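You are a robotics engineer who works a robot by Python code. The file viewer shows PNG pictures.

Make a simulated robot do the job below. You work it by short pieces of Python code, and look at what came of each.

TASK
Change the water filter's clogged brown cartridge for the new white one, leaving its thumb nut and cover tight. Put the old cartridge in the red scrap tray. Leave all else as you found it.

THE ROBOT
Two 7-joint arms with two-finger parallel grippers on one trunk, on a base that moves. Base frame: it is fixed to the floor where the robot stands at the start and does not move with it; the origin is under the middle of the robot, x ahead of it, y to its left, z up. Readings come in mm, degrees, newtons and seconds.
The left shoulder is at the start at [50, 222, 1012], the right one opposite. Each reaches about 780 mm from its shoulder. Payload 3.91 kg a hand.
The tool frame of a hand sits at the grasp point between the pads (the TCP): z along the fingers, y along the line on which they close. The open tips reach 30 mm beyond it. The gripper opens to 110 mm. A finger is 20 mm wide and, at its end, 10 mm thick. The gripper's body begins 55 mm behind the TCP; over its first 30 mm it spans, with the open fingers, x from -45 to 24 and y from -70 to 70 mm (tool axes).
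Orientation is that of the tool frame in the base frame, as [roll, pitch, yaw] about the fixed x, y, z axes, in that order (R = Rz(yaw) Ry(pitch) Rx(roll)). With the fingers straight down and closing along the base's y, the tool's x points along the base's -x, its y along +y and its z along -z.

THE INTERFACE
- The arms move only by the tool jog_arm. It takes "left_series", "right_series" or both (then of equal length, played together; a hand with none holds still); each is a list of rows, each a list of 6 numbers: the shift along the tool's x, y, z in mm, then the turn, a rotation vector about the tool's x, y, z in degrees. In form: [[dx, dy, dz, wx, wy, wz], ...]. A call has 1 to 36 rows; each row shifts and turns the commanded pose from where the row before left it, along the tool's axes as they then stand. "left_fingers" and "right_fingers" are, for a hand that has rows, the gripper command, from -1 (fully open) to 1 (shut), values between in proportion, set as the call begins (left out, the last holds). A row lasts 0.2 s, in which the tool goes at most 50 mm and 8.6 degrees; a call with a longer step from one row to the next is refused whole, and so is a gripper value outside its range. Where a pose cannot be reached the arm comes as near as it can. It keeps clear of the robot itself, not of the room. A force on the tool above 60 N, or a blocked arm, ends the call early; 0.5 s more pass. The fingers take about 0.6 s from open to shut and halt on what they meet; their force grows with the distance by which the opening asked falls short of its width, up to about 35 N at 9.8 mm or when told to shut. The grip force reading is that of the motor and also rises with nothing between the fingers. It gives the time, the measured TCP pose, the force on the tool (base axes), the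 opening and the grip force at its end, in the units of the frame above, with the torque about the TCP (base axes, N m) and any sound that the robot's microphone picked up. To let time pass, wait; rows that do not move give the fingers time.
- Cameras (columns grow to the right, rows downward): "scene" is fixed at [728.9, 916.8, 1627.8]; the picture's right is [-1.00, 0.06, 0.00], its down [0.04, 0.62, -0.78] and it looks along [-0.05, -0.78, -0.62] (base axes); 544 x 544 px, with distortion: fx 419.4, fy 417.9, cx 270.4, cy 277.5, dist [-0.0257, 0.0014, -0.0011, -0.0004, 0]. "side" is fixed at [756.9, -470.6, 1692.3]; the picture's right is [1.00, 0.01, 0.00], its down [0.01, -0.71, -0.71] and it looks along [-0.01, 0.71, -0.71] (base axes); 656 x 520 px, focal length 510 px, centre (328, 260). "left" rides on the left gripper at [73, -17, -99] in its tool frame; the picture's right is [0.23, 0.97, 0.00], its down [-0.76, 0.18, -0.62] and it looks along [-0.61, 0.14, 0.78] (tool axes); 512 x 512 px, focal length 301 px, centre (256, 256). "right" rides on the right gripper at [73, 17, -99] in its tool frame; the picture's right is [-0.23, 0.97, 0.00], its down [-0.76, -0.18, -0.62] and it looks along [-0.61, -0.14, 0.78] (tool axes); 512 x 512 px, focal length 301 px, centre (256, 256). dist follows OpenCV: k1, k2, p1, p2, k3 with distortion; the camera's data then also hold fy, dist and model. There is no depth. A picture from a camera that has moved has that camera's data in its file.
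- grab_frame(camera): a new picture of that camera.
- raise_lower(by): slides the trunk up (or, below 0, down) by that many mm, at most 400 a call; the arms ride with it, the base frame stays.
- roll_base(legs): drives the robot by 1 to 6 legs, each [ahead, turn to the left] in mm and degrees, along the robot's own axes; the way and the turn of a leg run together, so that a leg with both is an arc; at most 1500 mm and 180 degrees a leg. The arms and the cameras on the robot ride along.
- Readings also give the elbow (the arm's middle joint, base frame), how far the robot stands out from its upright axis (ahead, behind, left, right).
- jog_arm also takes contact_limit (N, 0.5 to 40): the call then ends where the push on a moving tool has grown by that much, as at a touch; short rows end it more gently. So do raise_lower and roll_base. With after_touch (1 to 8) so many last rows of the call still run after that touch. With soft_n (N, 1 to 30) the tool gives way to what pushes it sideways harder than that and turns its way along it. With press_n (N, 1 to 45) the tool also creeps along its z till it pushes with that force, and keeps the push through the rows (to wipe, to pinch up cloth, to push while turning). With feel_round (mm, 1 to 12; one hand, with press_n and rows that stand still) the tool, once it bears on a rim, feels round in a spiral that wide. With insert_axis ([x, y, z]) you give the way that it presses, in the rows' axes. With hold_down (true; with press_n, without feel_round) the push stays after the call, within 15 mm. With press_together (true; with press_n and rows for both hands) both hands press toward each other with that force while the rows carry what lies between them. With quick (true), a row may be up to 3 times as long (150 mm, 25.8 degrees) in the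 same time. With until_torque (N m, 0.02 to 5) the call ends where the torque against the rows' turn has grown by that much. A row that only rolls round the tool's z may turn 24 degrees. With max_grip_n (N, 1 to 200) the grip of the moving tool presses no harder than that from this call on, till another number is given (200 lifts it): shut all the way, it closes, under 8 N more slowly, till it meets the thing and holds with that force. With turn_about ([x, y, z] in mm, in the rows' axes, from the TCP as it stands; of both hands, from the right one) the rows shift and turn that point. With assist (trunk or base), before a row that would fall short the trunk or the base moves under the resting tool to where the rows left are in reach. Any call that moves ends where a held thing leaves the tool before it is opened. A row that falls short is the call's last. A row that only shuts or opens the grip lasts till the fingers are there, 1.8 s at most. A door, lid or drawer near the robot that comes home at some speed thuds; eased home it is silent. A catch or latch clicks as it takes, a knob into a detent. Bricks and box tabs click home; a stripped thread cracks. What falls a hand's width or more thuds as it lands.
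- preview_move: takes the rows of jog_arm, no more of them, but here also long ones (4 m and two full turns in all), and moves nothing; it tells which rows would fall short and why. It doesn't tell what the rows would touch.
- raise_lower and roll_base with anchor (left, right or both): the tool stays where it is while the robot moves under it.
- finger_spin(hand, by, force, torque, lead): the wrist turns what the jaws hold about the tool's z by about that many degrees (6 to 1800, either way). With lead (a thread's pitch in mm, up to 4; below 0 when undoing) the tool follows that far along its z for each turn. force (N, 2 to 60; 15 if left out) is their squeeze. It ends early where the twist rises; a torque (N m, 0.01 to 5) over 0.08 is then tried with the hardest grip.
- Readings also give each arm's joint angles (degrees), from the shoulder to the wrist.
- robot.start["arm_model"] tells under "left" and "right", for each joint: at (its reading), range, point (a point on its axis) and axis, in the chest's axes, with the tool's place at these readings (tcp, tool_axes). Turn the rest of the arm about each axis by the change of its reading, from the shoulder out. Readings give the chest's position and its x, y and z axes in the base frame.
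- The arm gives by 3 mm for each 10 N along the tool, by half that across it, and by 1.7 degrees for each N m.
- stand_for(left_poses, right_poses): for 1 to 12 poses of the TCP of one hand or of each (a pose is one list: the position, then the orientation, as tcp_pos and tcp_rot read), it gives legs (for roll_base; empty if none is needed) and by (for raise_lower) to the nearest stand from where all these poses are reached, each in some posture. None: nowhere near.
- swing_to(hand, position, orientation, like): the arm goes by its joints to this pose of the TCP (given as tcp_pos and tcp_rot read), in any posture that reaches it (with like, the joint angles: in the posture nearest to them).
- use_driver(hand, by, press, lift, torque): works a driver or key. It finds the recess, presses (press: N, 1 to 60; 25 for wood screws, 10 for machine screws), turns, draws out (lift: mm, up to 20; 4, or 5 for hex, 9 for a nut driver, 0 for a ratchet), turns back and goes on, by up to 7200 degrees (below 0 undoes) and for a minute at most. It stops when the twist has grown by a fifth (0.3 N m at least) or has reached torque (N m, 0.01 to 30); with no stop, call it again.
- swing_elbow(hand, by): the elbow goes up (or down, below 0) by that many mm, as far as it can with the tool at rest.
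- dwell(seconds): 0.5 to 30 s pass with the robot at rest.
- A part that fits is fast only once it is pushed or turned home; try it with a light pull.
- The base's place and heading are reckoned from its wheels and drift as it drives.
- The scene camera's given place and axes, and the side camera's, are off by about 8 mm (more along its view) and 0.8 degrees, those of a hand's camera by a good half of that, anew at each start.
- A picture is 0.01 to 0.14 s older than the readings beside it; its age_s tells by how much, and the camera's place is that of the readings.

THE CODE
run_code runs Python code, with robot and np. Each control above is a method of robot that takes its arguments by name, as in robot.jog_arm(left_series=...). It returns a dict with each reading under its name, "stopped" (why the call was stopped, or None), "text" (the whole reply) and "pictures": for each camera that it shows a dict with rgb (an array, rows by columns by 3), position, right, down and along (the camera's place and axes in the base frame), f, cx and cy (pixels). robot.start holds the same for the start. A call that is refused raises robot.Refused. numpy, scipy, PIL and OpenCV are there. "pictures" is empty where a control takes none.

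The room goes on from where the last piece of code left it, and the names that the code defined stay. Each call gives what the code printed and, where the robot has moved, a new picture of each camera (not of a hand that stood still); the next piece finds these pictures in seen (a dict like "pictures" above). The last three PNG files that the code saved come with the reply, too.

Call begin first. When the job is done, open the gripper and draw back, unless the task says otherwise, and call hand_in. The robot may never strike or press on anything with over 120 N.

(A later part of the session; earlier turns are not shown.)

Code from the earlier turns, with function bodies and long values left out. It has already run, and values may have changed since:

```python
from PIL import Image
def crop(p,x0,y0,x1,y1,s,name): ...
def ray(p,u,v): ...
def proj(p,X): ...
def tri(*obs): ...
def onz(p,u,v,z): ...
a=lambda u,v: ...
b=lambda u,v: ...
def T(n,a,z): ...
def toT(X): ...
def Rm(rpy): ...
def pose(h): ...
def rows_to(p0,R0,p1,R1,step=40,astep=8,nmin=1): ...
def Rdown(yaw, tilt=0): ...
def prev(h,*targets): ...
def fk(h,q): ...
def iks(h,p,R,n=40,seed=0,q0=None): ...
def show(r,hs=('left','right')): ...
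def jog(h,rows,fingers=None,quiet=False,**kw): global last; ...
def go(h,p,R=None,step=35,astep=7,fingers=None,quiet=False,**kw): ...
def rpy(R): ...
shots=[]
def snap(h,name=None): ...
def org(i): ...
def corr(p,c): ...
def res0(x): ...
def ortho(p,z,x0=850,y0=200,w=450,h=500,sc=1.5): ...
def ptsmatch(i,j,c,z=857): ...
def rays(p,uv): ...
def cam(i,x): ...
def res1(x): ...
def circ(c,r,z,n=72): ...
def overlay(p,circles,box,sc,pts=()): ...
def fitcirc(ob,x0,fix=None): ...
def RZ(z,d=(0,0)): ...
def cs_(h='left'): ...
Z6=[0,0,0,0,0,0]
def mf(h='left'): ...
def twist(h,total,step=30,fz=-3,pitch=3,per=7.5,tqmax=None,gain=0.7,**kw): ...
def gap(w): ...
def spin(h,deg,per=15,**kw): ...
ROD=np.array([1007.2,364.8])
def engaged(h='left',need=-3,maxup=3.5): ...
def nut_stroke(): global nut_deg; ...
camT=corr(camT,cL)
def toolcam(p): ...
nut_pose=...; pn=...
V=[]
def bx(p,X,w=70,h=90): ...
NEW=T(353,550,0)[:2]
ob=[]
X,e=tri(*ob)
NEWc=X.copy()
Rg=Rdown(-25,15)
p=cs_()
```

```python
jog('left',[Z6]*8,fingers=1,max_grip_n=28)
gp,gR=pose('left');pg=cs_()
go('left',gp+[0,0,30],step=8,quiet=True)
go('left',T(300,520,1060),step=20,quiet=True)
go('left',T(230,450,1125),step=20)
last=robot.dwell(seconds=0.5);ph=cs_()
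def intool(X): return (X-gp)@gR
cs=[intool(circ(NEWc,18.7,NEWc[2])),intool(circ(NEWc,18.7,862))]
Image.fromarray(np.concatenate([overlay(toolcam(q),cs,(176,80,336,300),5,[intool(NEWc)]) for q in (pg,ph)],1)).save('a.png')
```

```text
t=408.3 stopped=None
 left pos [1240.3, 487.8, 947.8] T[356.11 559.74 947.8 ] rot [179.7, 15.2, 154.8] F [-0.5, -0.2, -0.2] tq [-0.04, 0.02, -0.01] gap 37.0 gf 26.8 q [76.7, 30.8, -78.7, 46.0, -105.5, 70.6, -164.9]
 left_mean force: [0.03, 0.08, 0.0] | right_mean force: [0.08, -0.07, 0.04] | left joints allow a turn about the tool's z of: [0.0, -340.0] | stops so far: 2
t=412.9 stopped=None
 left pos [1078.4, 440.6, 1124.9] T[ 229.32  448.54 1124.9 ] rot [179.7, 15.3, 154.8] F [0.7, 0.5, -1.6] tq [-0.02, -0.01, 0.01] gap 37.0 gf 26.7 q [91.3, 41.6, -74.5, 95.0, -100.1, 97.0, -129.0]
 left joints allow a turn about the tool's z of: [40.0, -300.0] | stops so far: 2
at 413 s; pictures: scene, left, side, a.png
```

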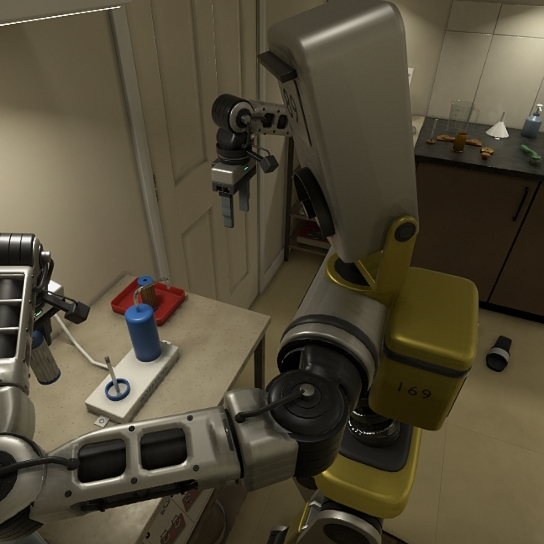

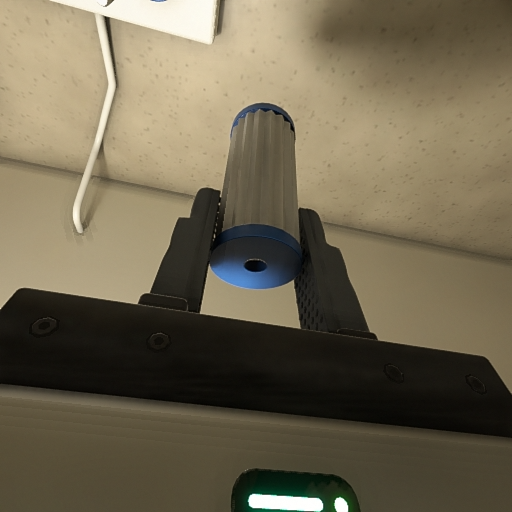

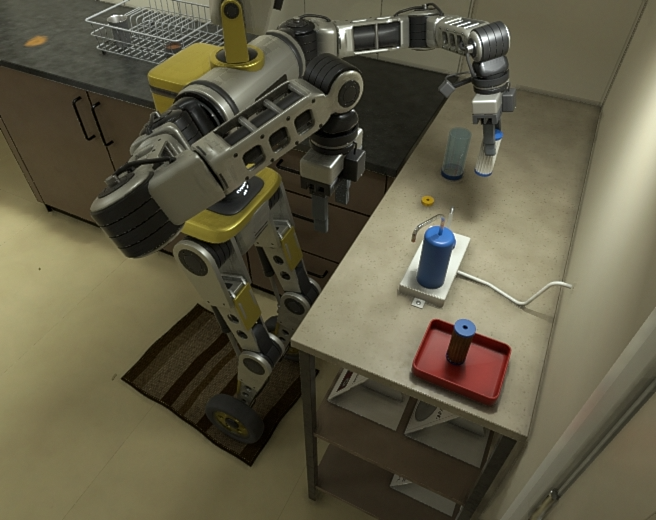

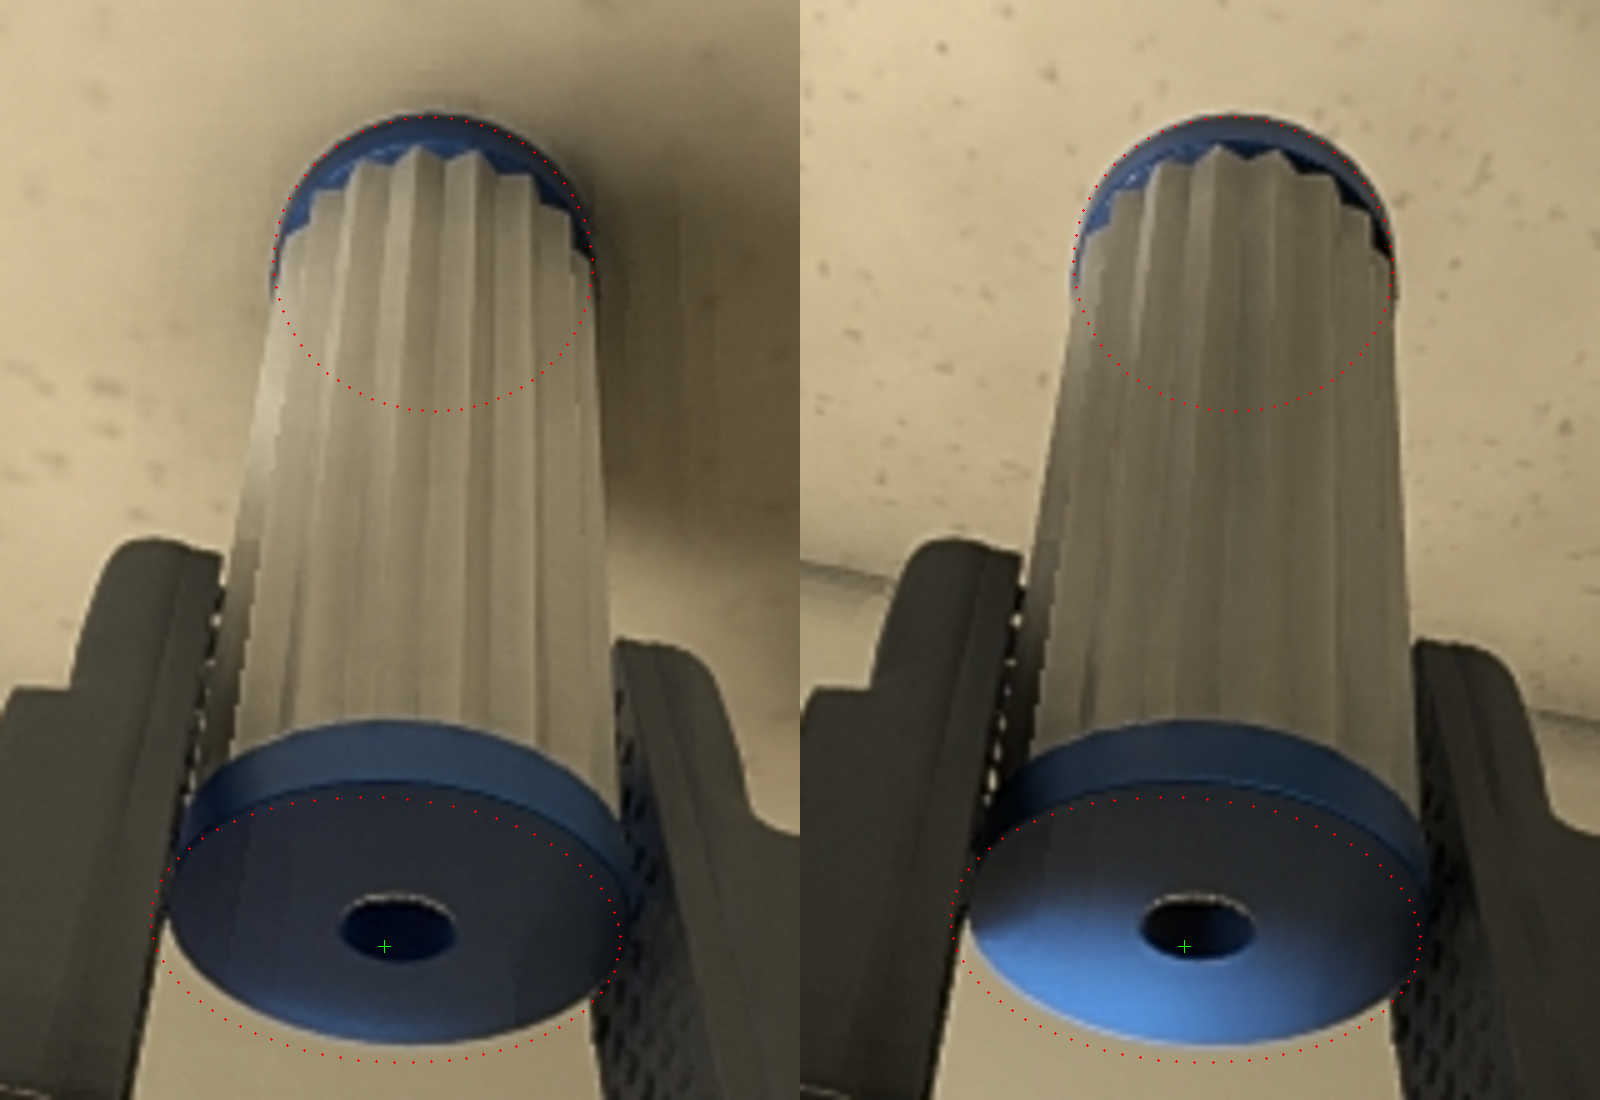

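```python
bt=intool(np.r_[NEWc[:2],862]);print(bt)
Rc=gR.copy()
def cart_to(zb,d=(0,0),**kw): return go('left',RZ(zb,d)-Rc@bt,Rc,**kw)
cart_to(1035,step=15,quiet=True)
cart_to(1015,step=8,quiet=True,contact_limit=3)
# right camera as a side observer
print(prev('right',(T(60,200,1120),Rdown(20,30)),(T(110,255,1030),Rdown(25,40))))
last=robot.dwell(seconds=0.5);show(last,('left',));p=cs_()
tp,tR=pose('left');print('bottom',tp+tR@bt)
def worldcam(p):
    q=dict(camT);q['rgb']=p['rgb'];q['position']=p['tcp']+p['R']@camT['position']
    for k in('right','down','along'):q[k]=p['R']@camT[k]
    return q
q=worldcam(p)
Image.fromarray(overlay(q,[circ(ROD,25,900),circ(ROD,4,888,20),circ(ROD,4,950,20)],(186,0,346,160),6)).save('a.png')
```

```text
[22.89 -0.92 82.69]
every row is in reach
t=417.1 stopped=None
 left pos [1008.6, 366.0, 1101.2] T[ 197.59  351.43 1101.2 ] rot [179.7, 15.3, 155.2] F [0.8, 0.3, -0.3] tq [0.03, -0.03, -0.01] gap 37.0 gf 27.4 q [89.8, 29.6, -77.1, 99.7, -102.6, 97.4, -112.2]
 left_mean force: [-0.03, 0.0, -0.94] | right_mean force: [-0.26, 0.2, -0.31] | stops so far: 2
bottom [1008.16  365.67 1015.4 ]
at 417 s; pictures: scene, left, side, a.png
```

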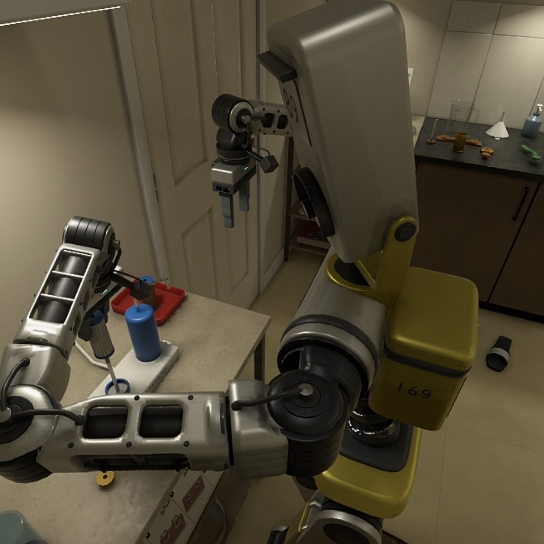

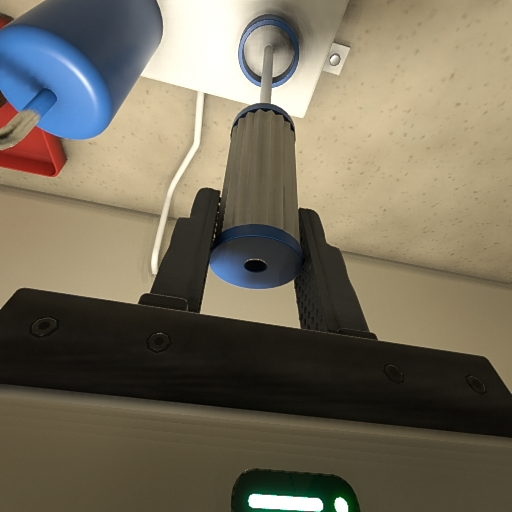

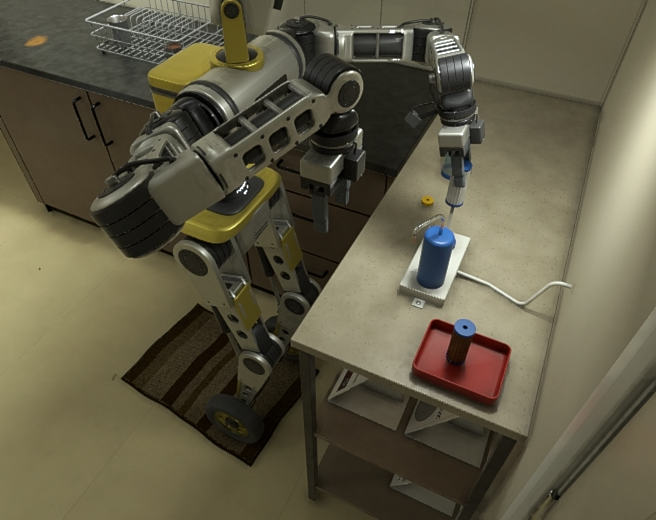

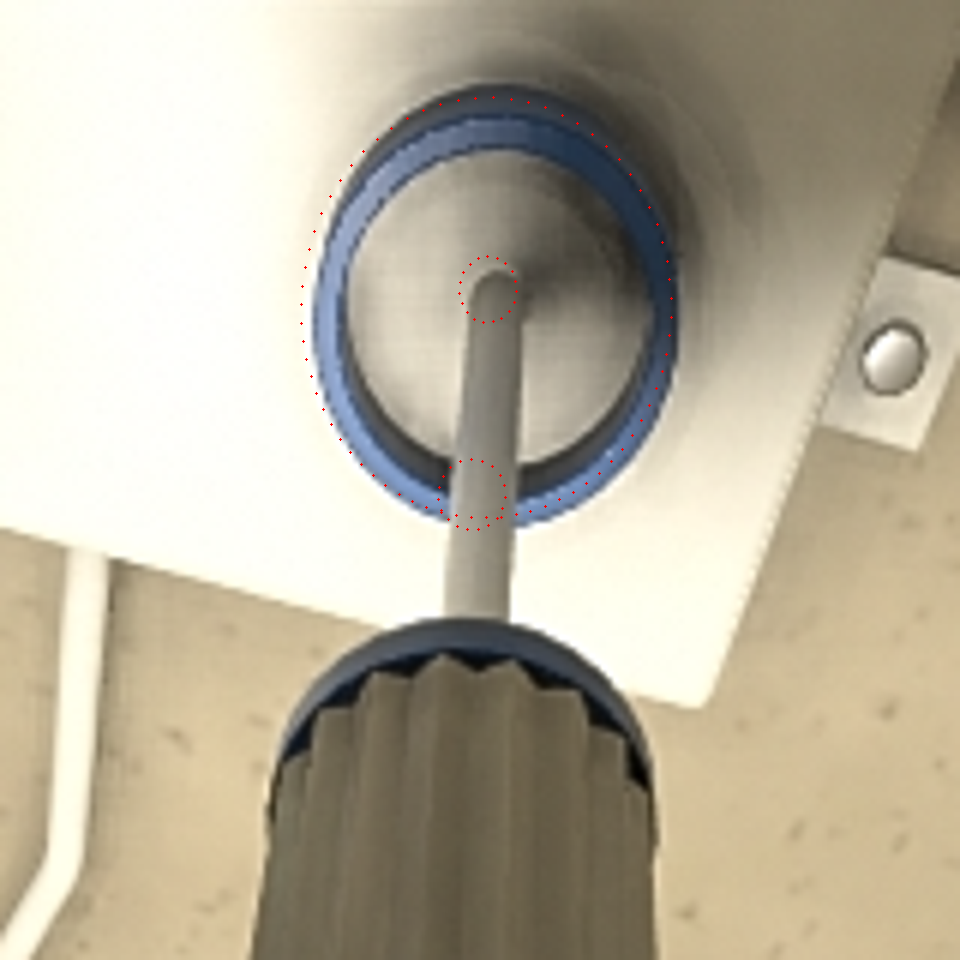

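```python
def down(h,dist,step=1.5,dxy=(0,0),**kw):
    p,R=pose(h);return go(h,p+[dxy[0],dxy[1],-dist],step=step,**kw)
down('left',35,1.5,contact_limit=3)
tp,tR=pose('left');print('bottom',tp+tR@bt)
```

```text
t=422.2 stopped=stopped in row 23 (left hand): the force on the tool changed by as much as was asked; the commanded pose now lies on the row's line, as far along as the tool got
 left pos [1007.9, 365.7, 1071.1] T[ 197.08  350.86 1071.1 ] rot [179.9, 15.3, 155.3] F [-0.5, -0.4, 0.5] tq [-0.03, 0.02, 0.0] gap 37.0 gf 27.5 q [86.9, 30.4, -79.0, 100.9, -105.4, 94.6, -111.6]
 left joints allow a turn about the tool's z of: [60.0, -290.0] | stops so far: 2 | stopped in row 23 (left hand): the force on the tool changed by as much as was asked; the commanded pose now lies on the row's line, as far along as the tool got
bottom [1007.34  365.1   985.3 ]
at 422 s; pictures: scene, left, side
```

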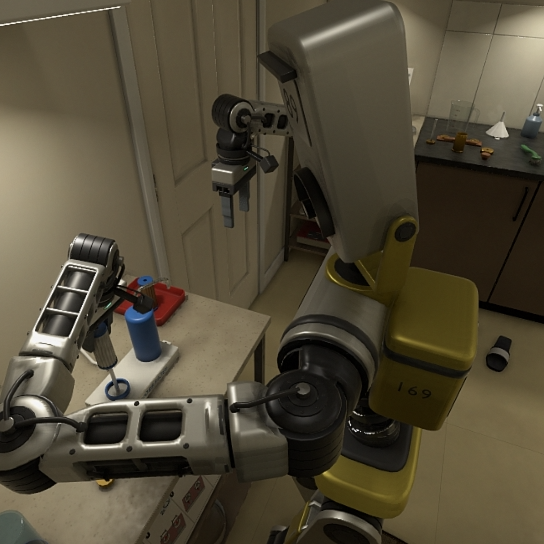

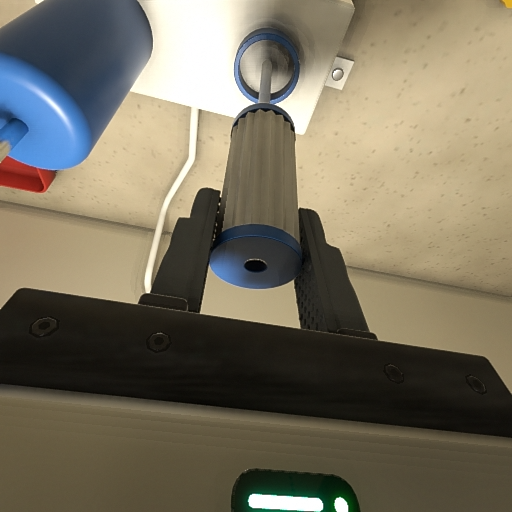

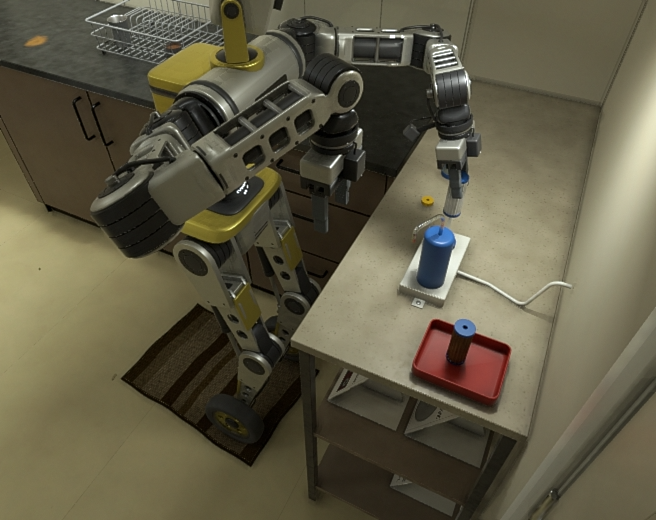

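```python
def wj(h,d,hold=3,**kw):
    p,R=pose(h);r=jog(h,[[float(x) for x in np.r_[R.T@np.array(d,float),0,0,0]]]+[Z6]*hold,quiet=True,**kw)
    print(r[h+'_tcp_pos'],r[h+'_tcp_rot'],'F',mf(h),'tq',r[h+'_ft_torque'],r[h+'_finger_gap']);return r
for k in range(4):
    wj('left',[0,0,-0.7])
    if mf()[2]>4:break
p=cs_();q=worldcam(p)
Image.fromarray(overlay(q,[circ(ROD,25,902),circ(ROD,4,888,20),circ(ROD,4,940,20)],(186,0,346,160),6)).save('a.png')
```

```text
[1007.7, 365.7, 1071.0] [179.8, 15.3, 155.3] F [1.08 0.17 2.35] tq [-0.03, -0.07, 0.02] 37.0
[1007.7, 366.1, 1069.6] [179.8, 15.2, 155.4] F [ 0.53 -0.44 -0.25] tq [-0.01, 0.01, 0.0] 37.0
[1007.7, 366.1, 1069.4] [179.9, 15.0, 155.3] F [-0.2  -0.34 -0.59] tq [-0.02, -0.04, 0.02] 37.0
[1006.8, 364.4, 1068.1] [179.9, 15.0, 155.3] F [-0.2   0.11 -0.6 ] tq [-0.01, 0.0, -0.01] 37.0
at 426 s; pictures: scene, left, side, a.png
```

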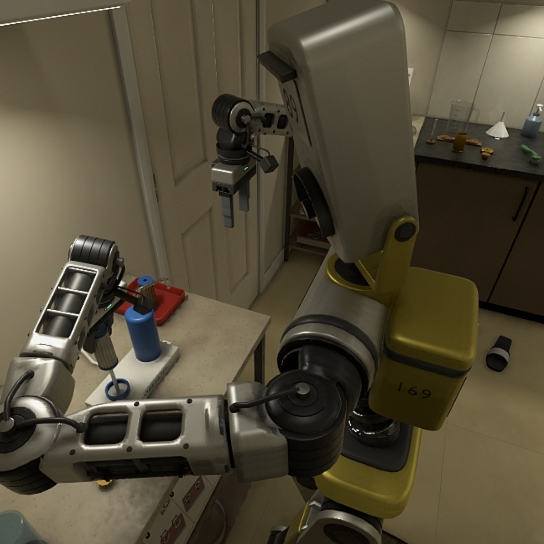

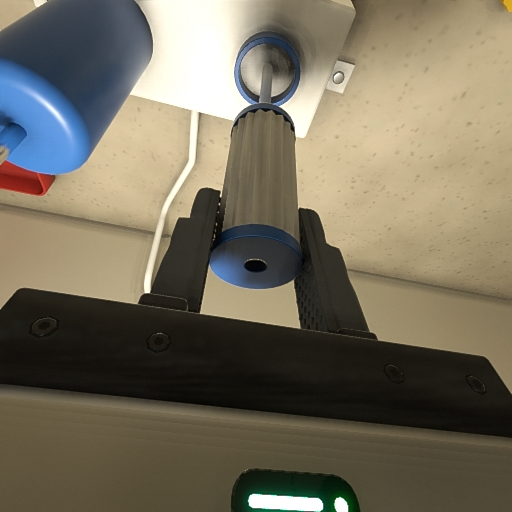

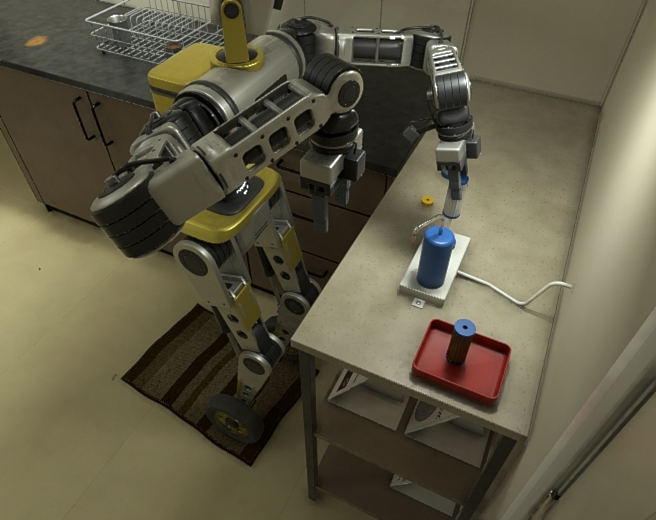

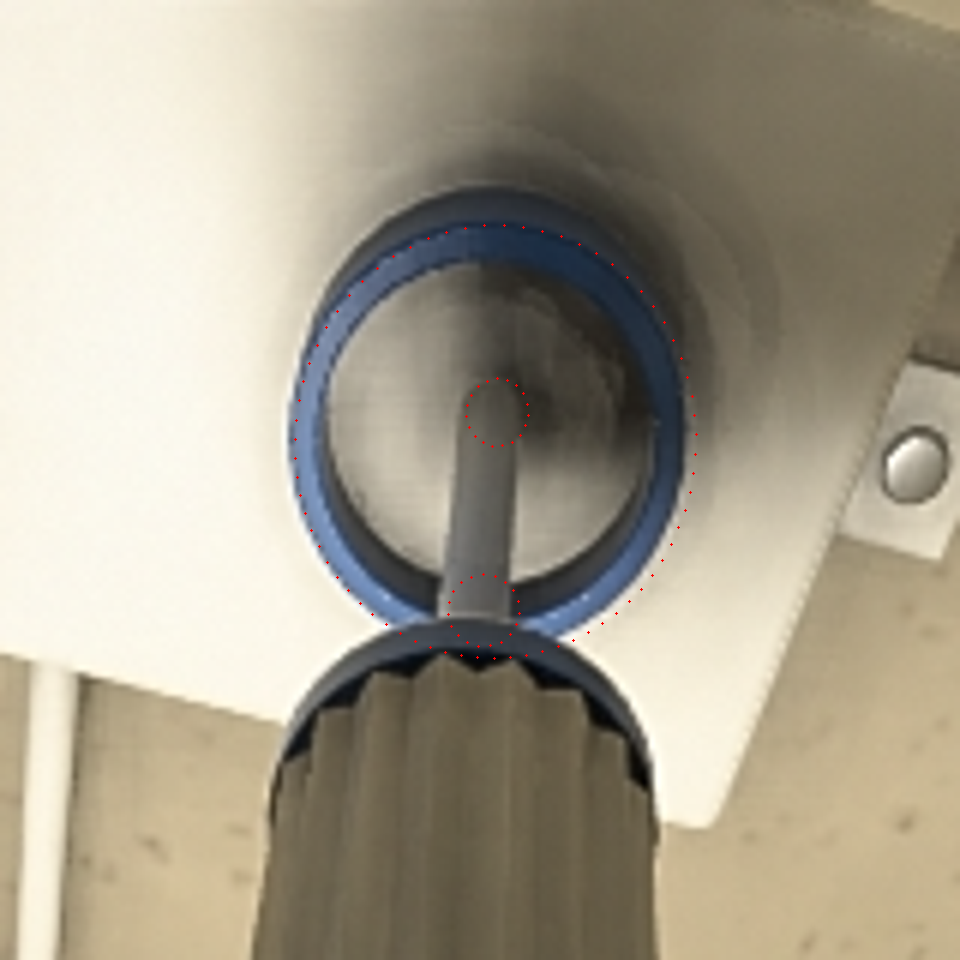

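```python
for k in range(12):
    tp,tR=pose('left');zb=(tp+tR@bt)[2]
    if zb<890:break
    down('left',min(25,zb-884),2.5 if zb>915 else 1.5,contact_limit=5,quiet=True)
    wj('left',[0,0,0]);tp,tR=pose('left');print('bottom',tp+tR@bt)
    if last['stopped'] or np.abs(mf()[:2]).max()>2.5 or mf()[2]>3:break
```

```text
[1007.8, 365.7, 1042.3] [179.9, 15.0, 155.4] F [-0.06 -0.11 -0.74] tq [-0.05, -0.02, 0.01] 37.0
bottom [1006.83  365.29  956.5 ]
[1008.0, 364.9, 1019.0] [179.9, 15.0, 155.4] F [-0.19 -0.17 -0.53] tq [-0.02, 0.01, -0.02] 37.0
bottom [1007.03  364.49  933.2 ]
[1008.4, 365.1, 994.5] [179.9, 15.0, 155.3] F [-2.81 -0.38  0.08] tq [-0.07, 0.02, -0.01] 37.0
bottom [1007.43  364.69  908.7 ]
at 436 s; pictures: scene, left, side
```

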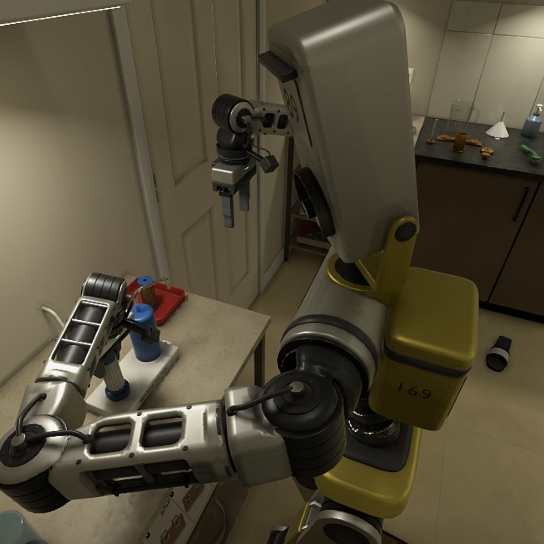

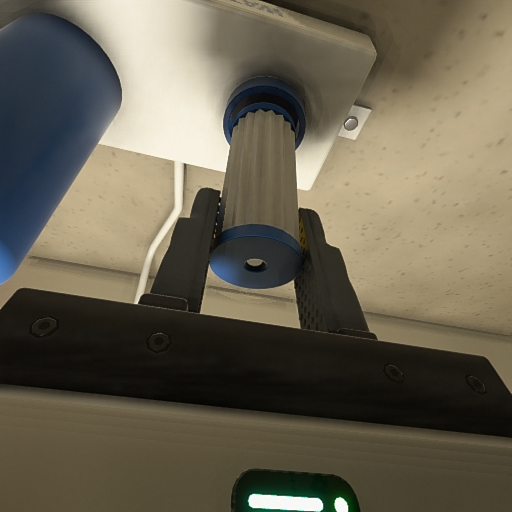

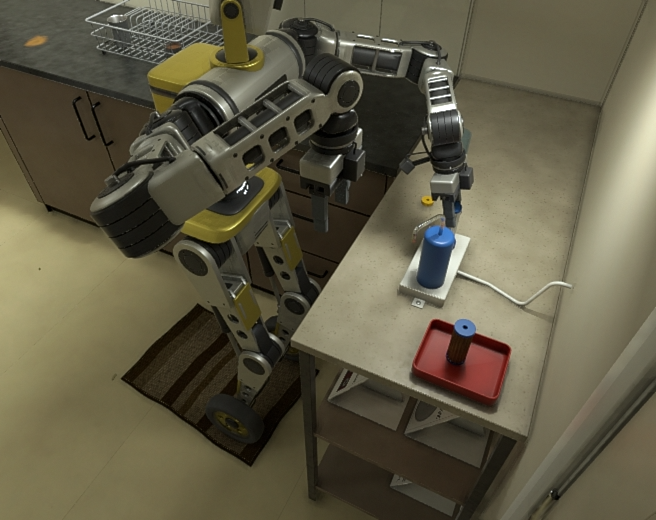

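```python
wj('left',[-0.8,0,0])
down('left',26,1.5,contact_limit=5)
wj('left',[0,0,-0.7]);tp,tR=pose('left');print('bottom',tp+tR@bt)
p=cs_();Image.fromarray(overlay(p,[],(156,60,356,330),4)).save('a.png')
```

```text
[1008.3, 365.1, 994.3] [179.9, 15.0, 155.3] F [-1.02 -0.47 -0.39] tq [0.01, 0.01, 0.0] 37.0
t=440.0 stopped=stopped in row 16 (left hand): the force on the tool changed by as much as was asked; the commanded pose now lies on the row's line, as far along as the tool got
 left pos [1006.8, 365.3, 976.4] T[196.26 350.04 976.4 ] rot [179.9, 15.1, 155.3] F [-0.5, 0.0, 0.2] tq [-0.02, 0.03, 0.01] gap 37.0 gf 27.3 q [77.8, 30.6, -85.2, 100.0, -114.8, 85.1, -110.4]
 left joints allow a turn about the tool's z of: [60.0, -310.0] | stops so far: 2 | stopped in row 16 (left hand): the force on the tool changed by as much as was asked; the commanded pose now lies on the row's line, as far along as the tool got
[1006.8, 365.3, 976.4] [179.8, 15.1, 155.3] F [-0.05  0.1   1.97] tq [0.03, -0.03, 0.03] 37.0
bottom [1006.03  364.96  890.6 ]
at 441 s; pictures: scene, left, side, a.png
```

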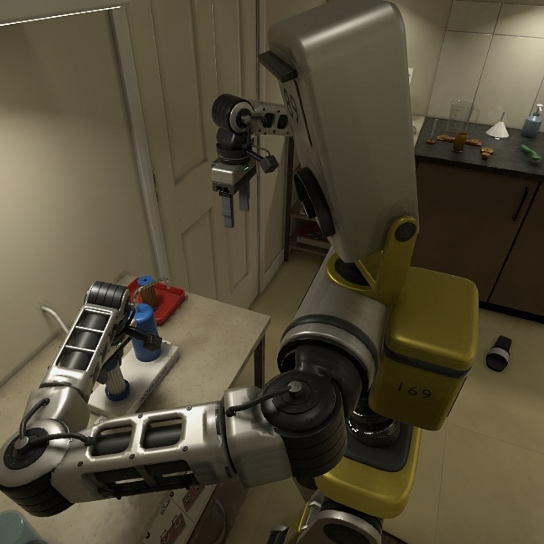

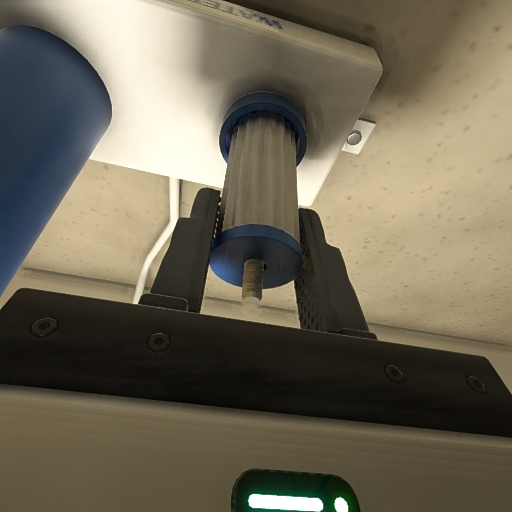

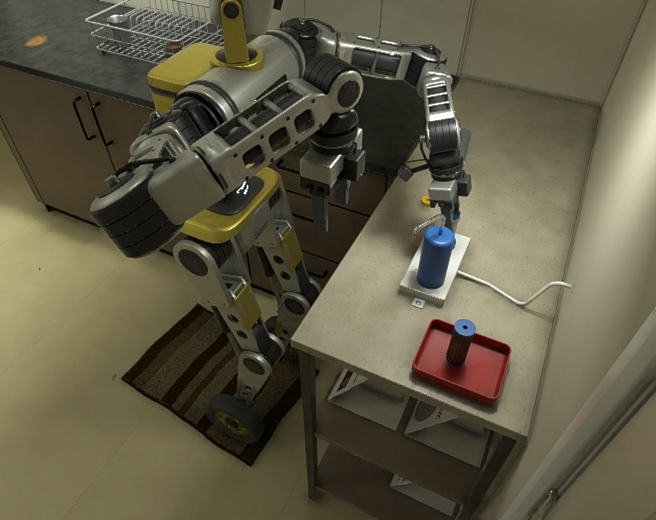

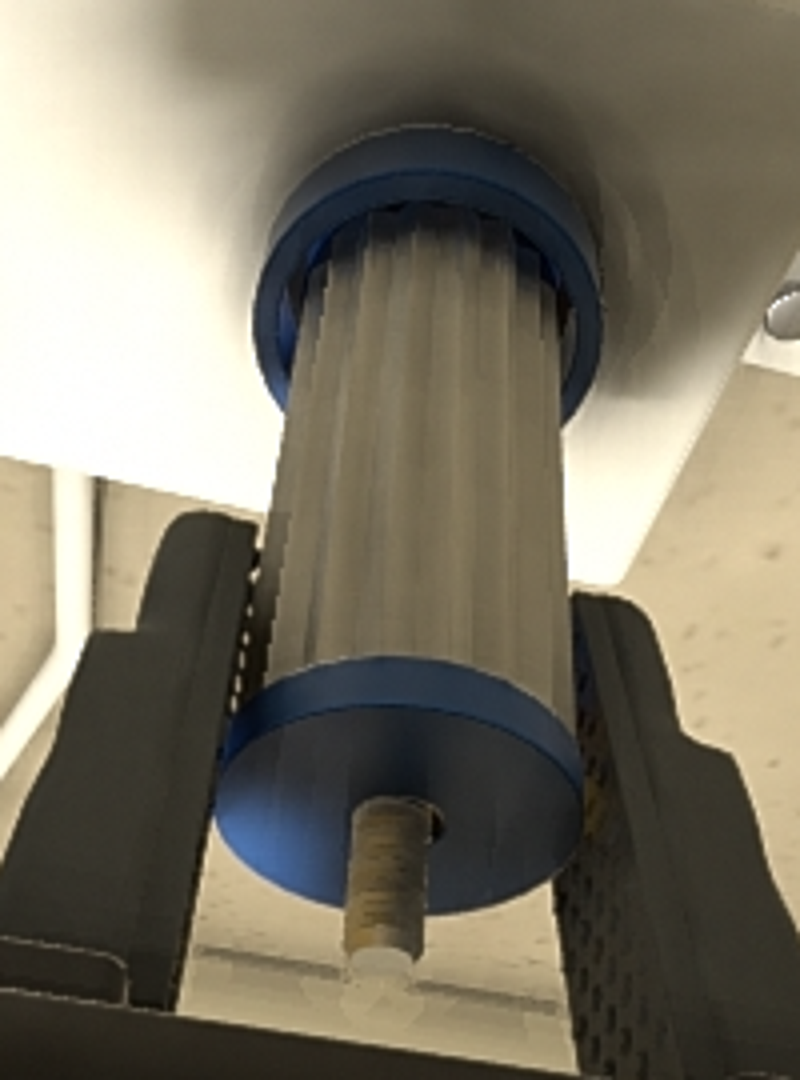

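```python
wj('left',[0,0,-0.7]);wj('left',[0,0,-0.7]);wj('left',[0,0,1.2])
jog('left',[Z6]*4,fingers=gap(70),quiet=True)
go('left',RZ(1050),step=12,quiet=True)
go('left',RZ(1040),Rdown(-25),step=12,quiet=True)
last=robot.dwell(seconds=0.5);p=cs_()
old=[q for q in shots if q['h']=='left' and abs(q['tcp'][2]-1040)<3 and np.linalg.norm(q['tcp'][:2]-ROD)<4][0]
Image.fromarray(np.concatenate([overlay(worldcam(q),[circ(ROD,19,984),circ(ROD,3,999.5,20)],(176,90,336,250),5) for q in (old,p)],1)).save('a.png')
```

```text
[1006.7, 365.3, 976.4] [179.8, 15.1, 155.3] F [0.48 0.06 2.66] tq [0.05, -0.07, -0.02] 37.0
[1006.6, 365.3, 976.4] [179.8, 15.2, 155.3] F [-0.27 -0.1   4.35] tq [0.03, -0.05, -0.01] 37.0
[1007.0, 365.2, 976.4] [180.0, 15.0, 155.2] F [-1.27 -0.02  2.88] tq [0.02, -0.01, 0.01] 37.0
at 448 s; pictures: scene, left, side, a.png
```

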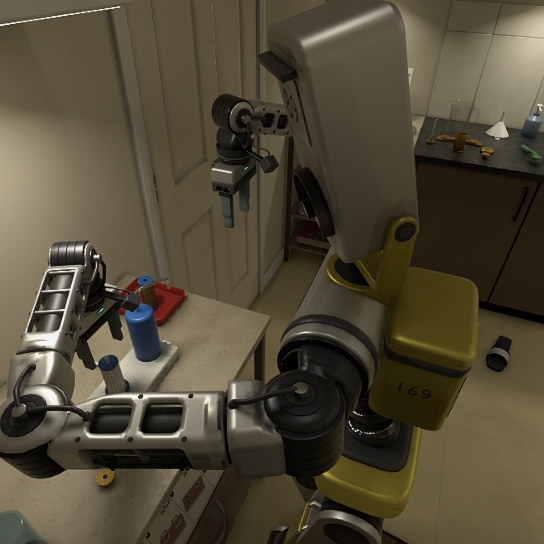

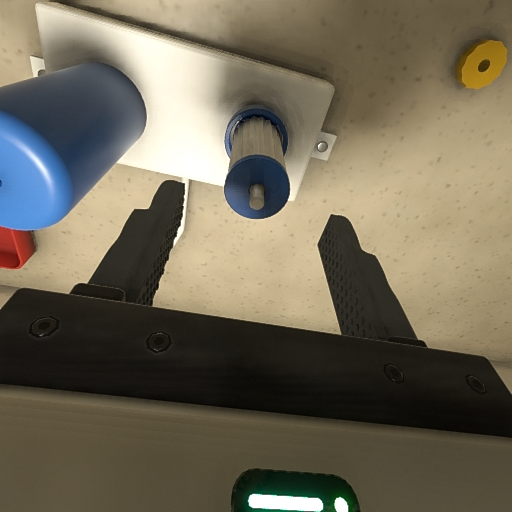

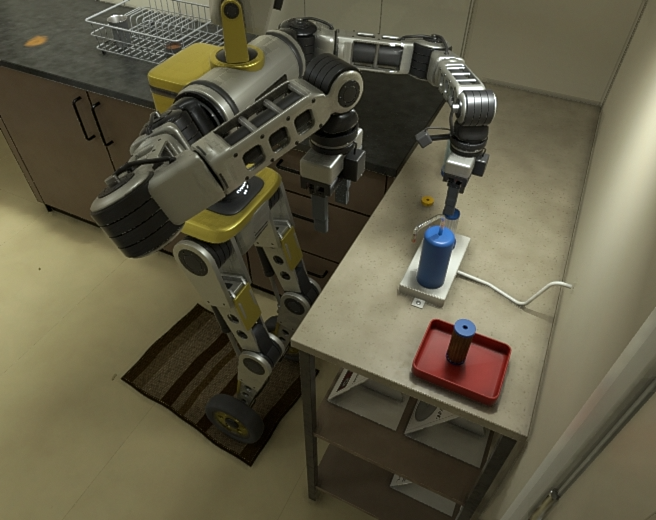

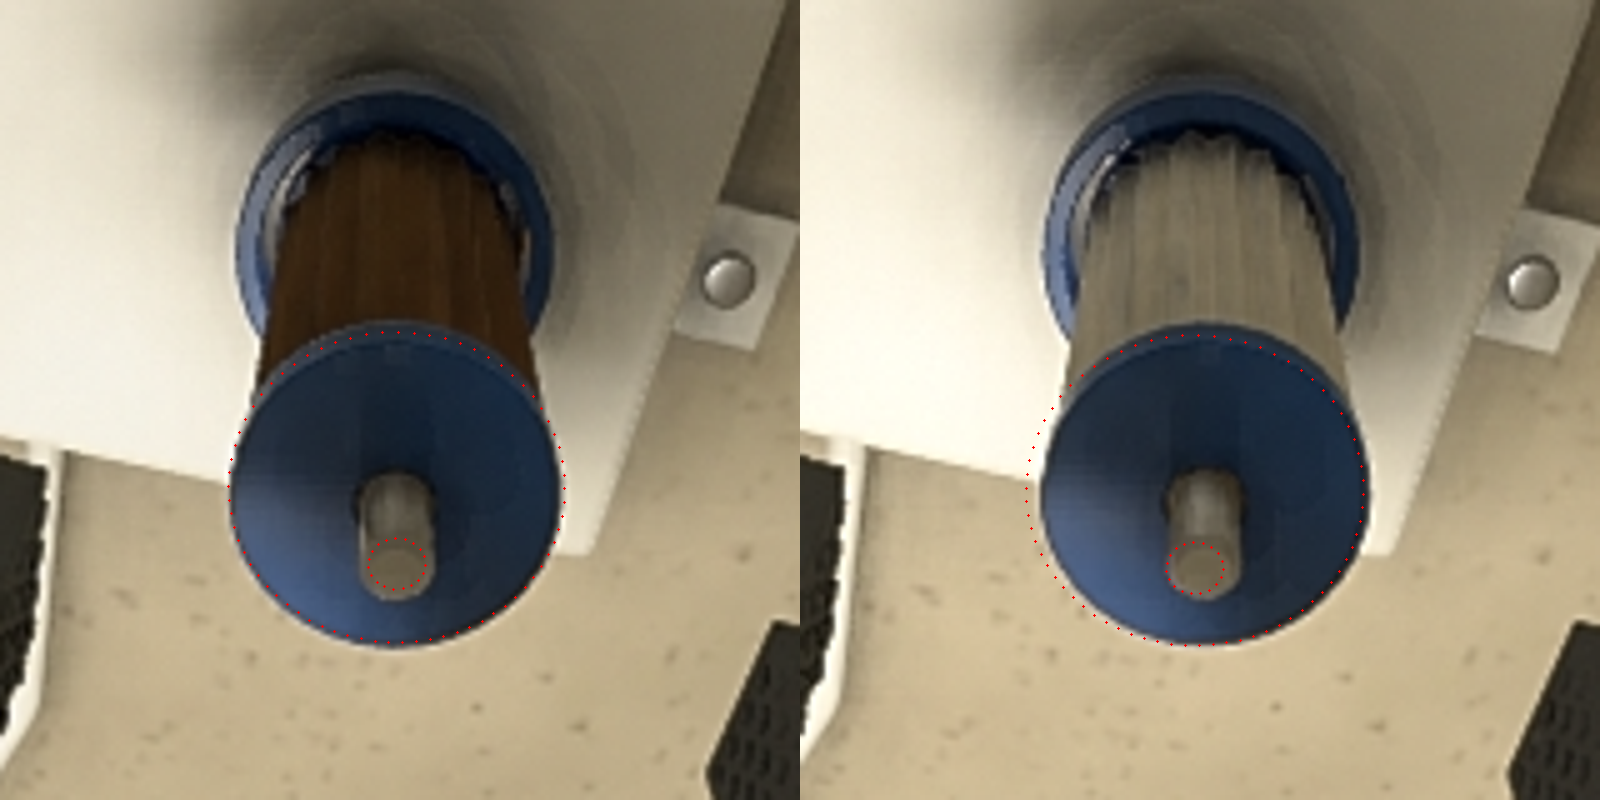

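```python
np_,nR=nut_pose
go('left',RZ(1075),step=20,quiet=True)
go('left',np.r_[np_[:2],1075],Rdown(-25),step=25,fingers=gap(55),quiet=True)
go('left',np.r_[np_[:2],930],Rdown(-25),step=20,quiet=True)
go('left',np.r_[np_[:2],894],Rdown(-25),step=4,contact_limit=3)
last=robot.dwell(seconds=0.5);p=cs_()
Image.fromarray(np.concatenate([overlay(toolcam(q),[circ((0,0),15.7,18.5)],(176,140,336,300),5,[[0,0,18.5]]) for q in (pn,p)],1)).save('a.png')
```

```text
t=456.3 stopped=None
 left pos [993.6, 540.2, 894.4] T[110.38 502.97 894.4 ] rot [179.9, 0.1, 155.2] F [0.1, -0.2, -0.2] tq [0.01, -0.02, 0.02] gap 54.8 gf 0.1 q [65.7, 57.7, -85.3, 109.8, -107.8, 79.5, -126.8]
 left joints allow a turn about the tool's z of: [40.0, -320.0] | stops so far: 2
at 457 s; pictures: scene, left, side, a.png
```

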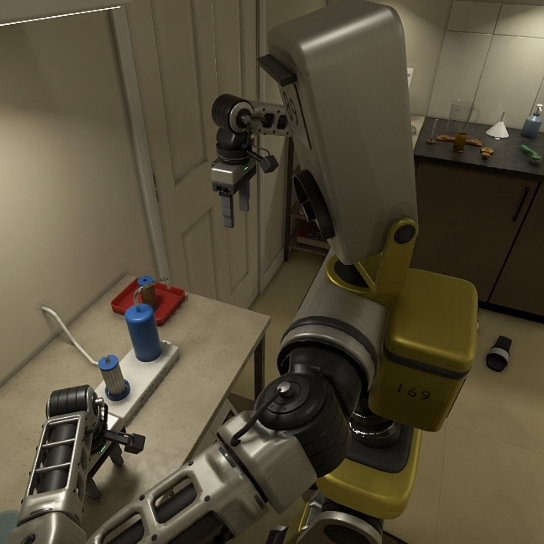

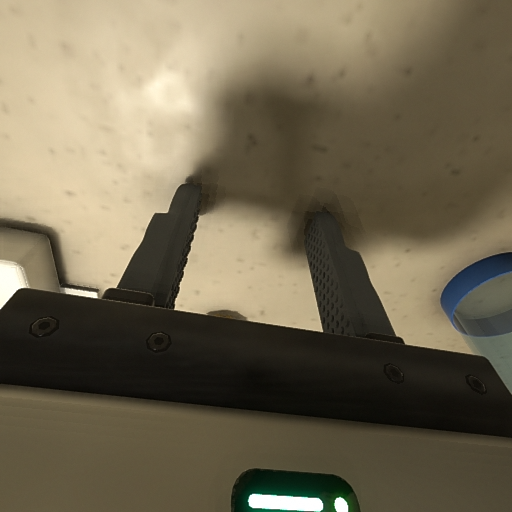

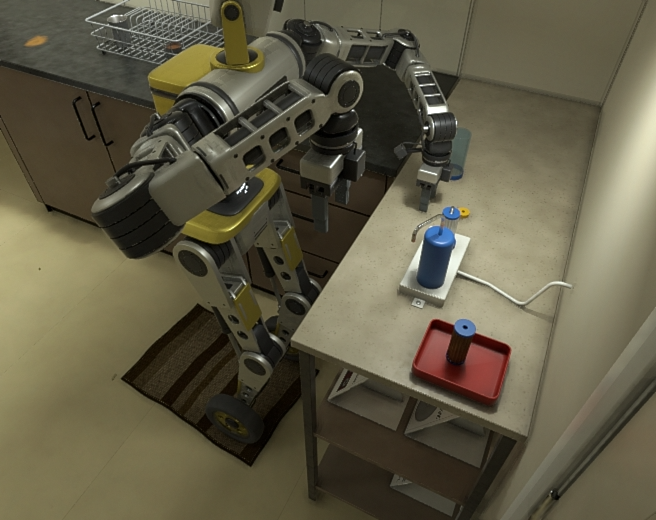

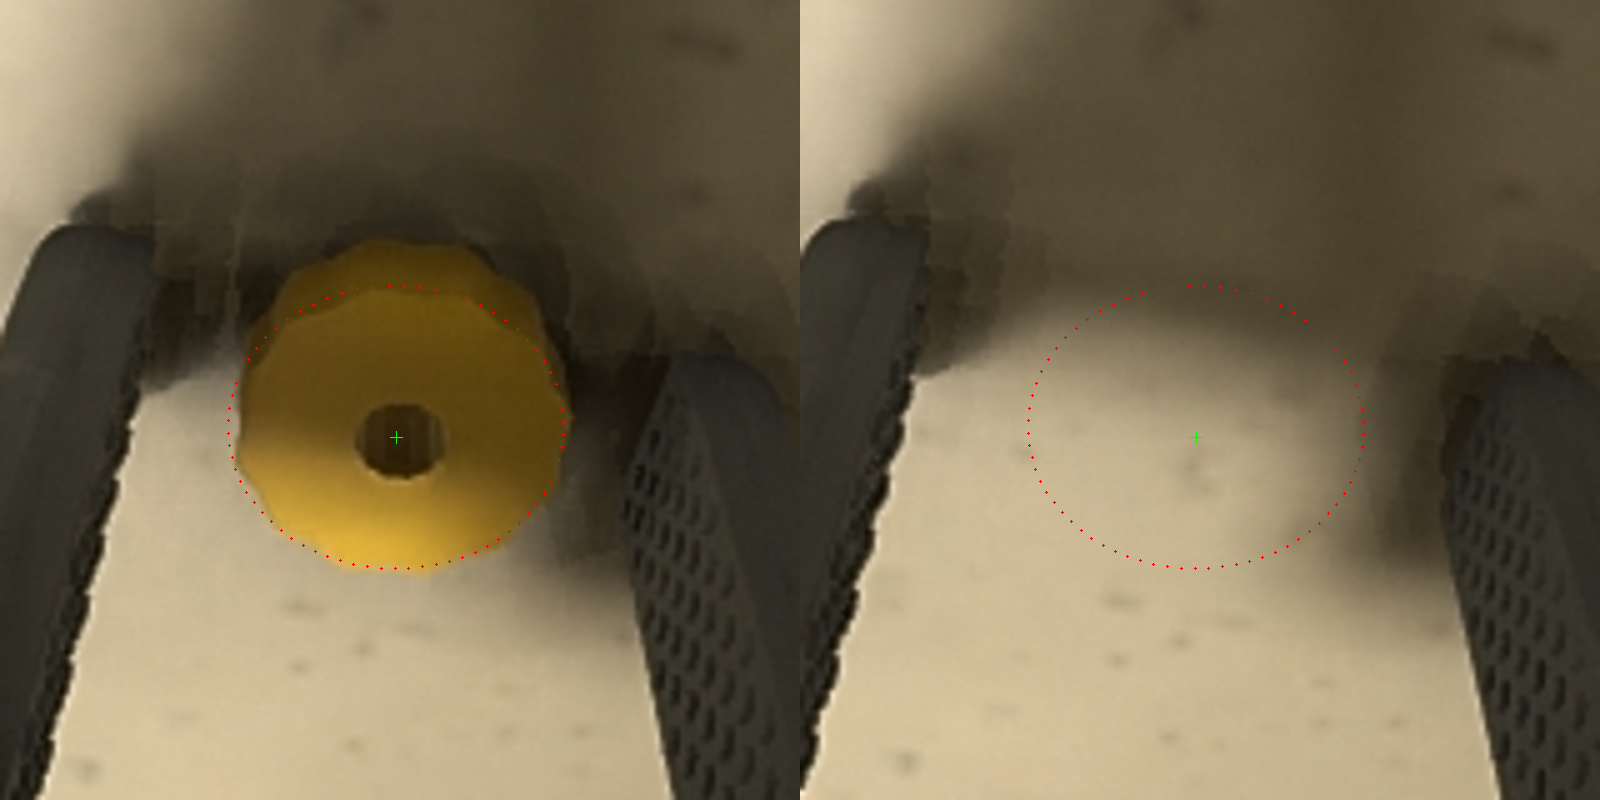

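```python
print(toT(onz(seen['side'],464,213,885)),toT(onz(seen['side'],427,201,885)))
go('left',np.r_[np_[:2],975],Rdown(-25),step=15,quiet=True)
last=robot.dwell(seconds=0.5);pa=cs_()
last=robot.dwell(seconds=3);pb=cs_()
Image.fromarray(np.concatenate([overlay(q,[],(130,140,330,320),4) for q in (pa,pb)],1)).save('a.png')
```

```text
[205.01 504.51 885.  ] [108.27 510.31 885.  ]
at 462 s; pictures: scene, left, side, a.png
```

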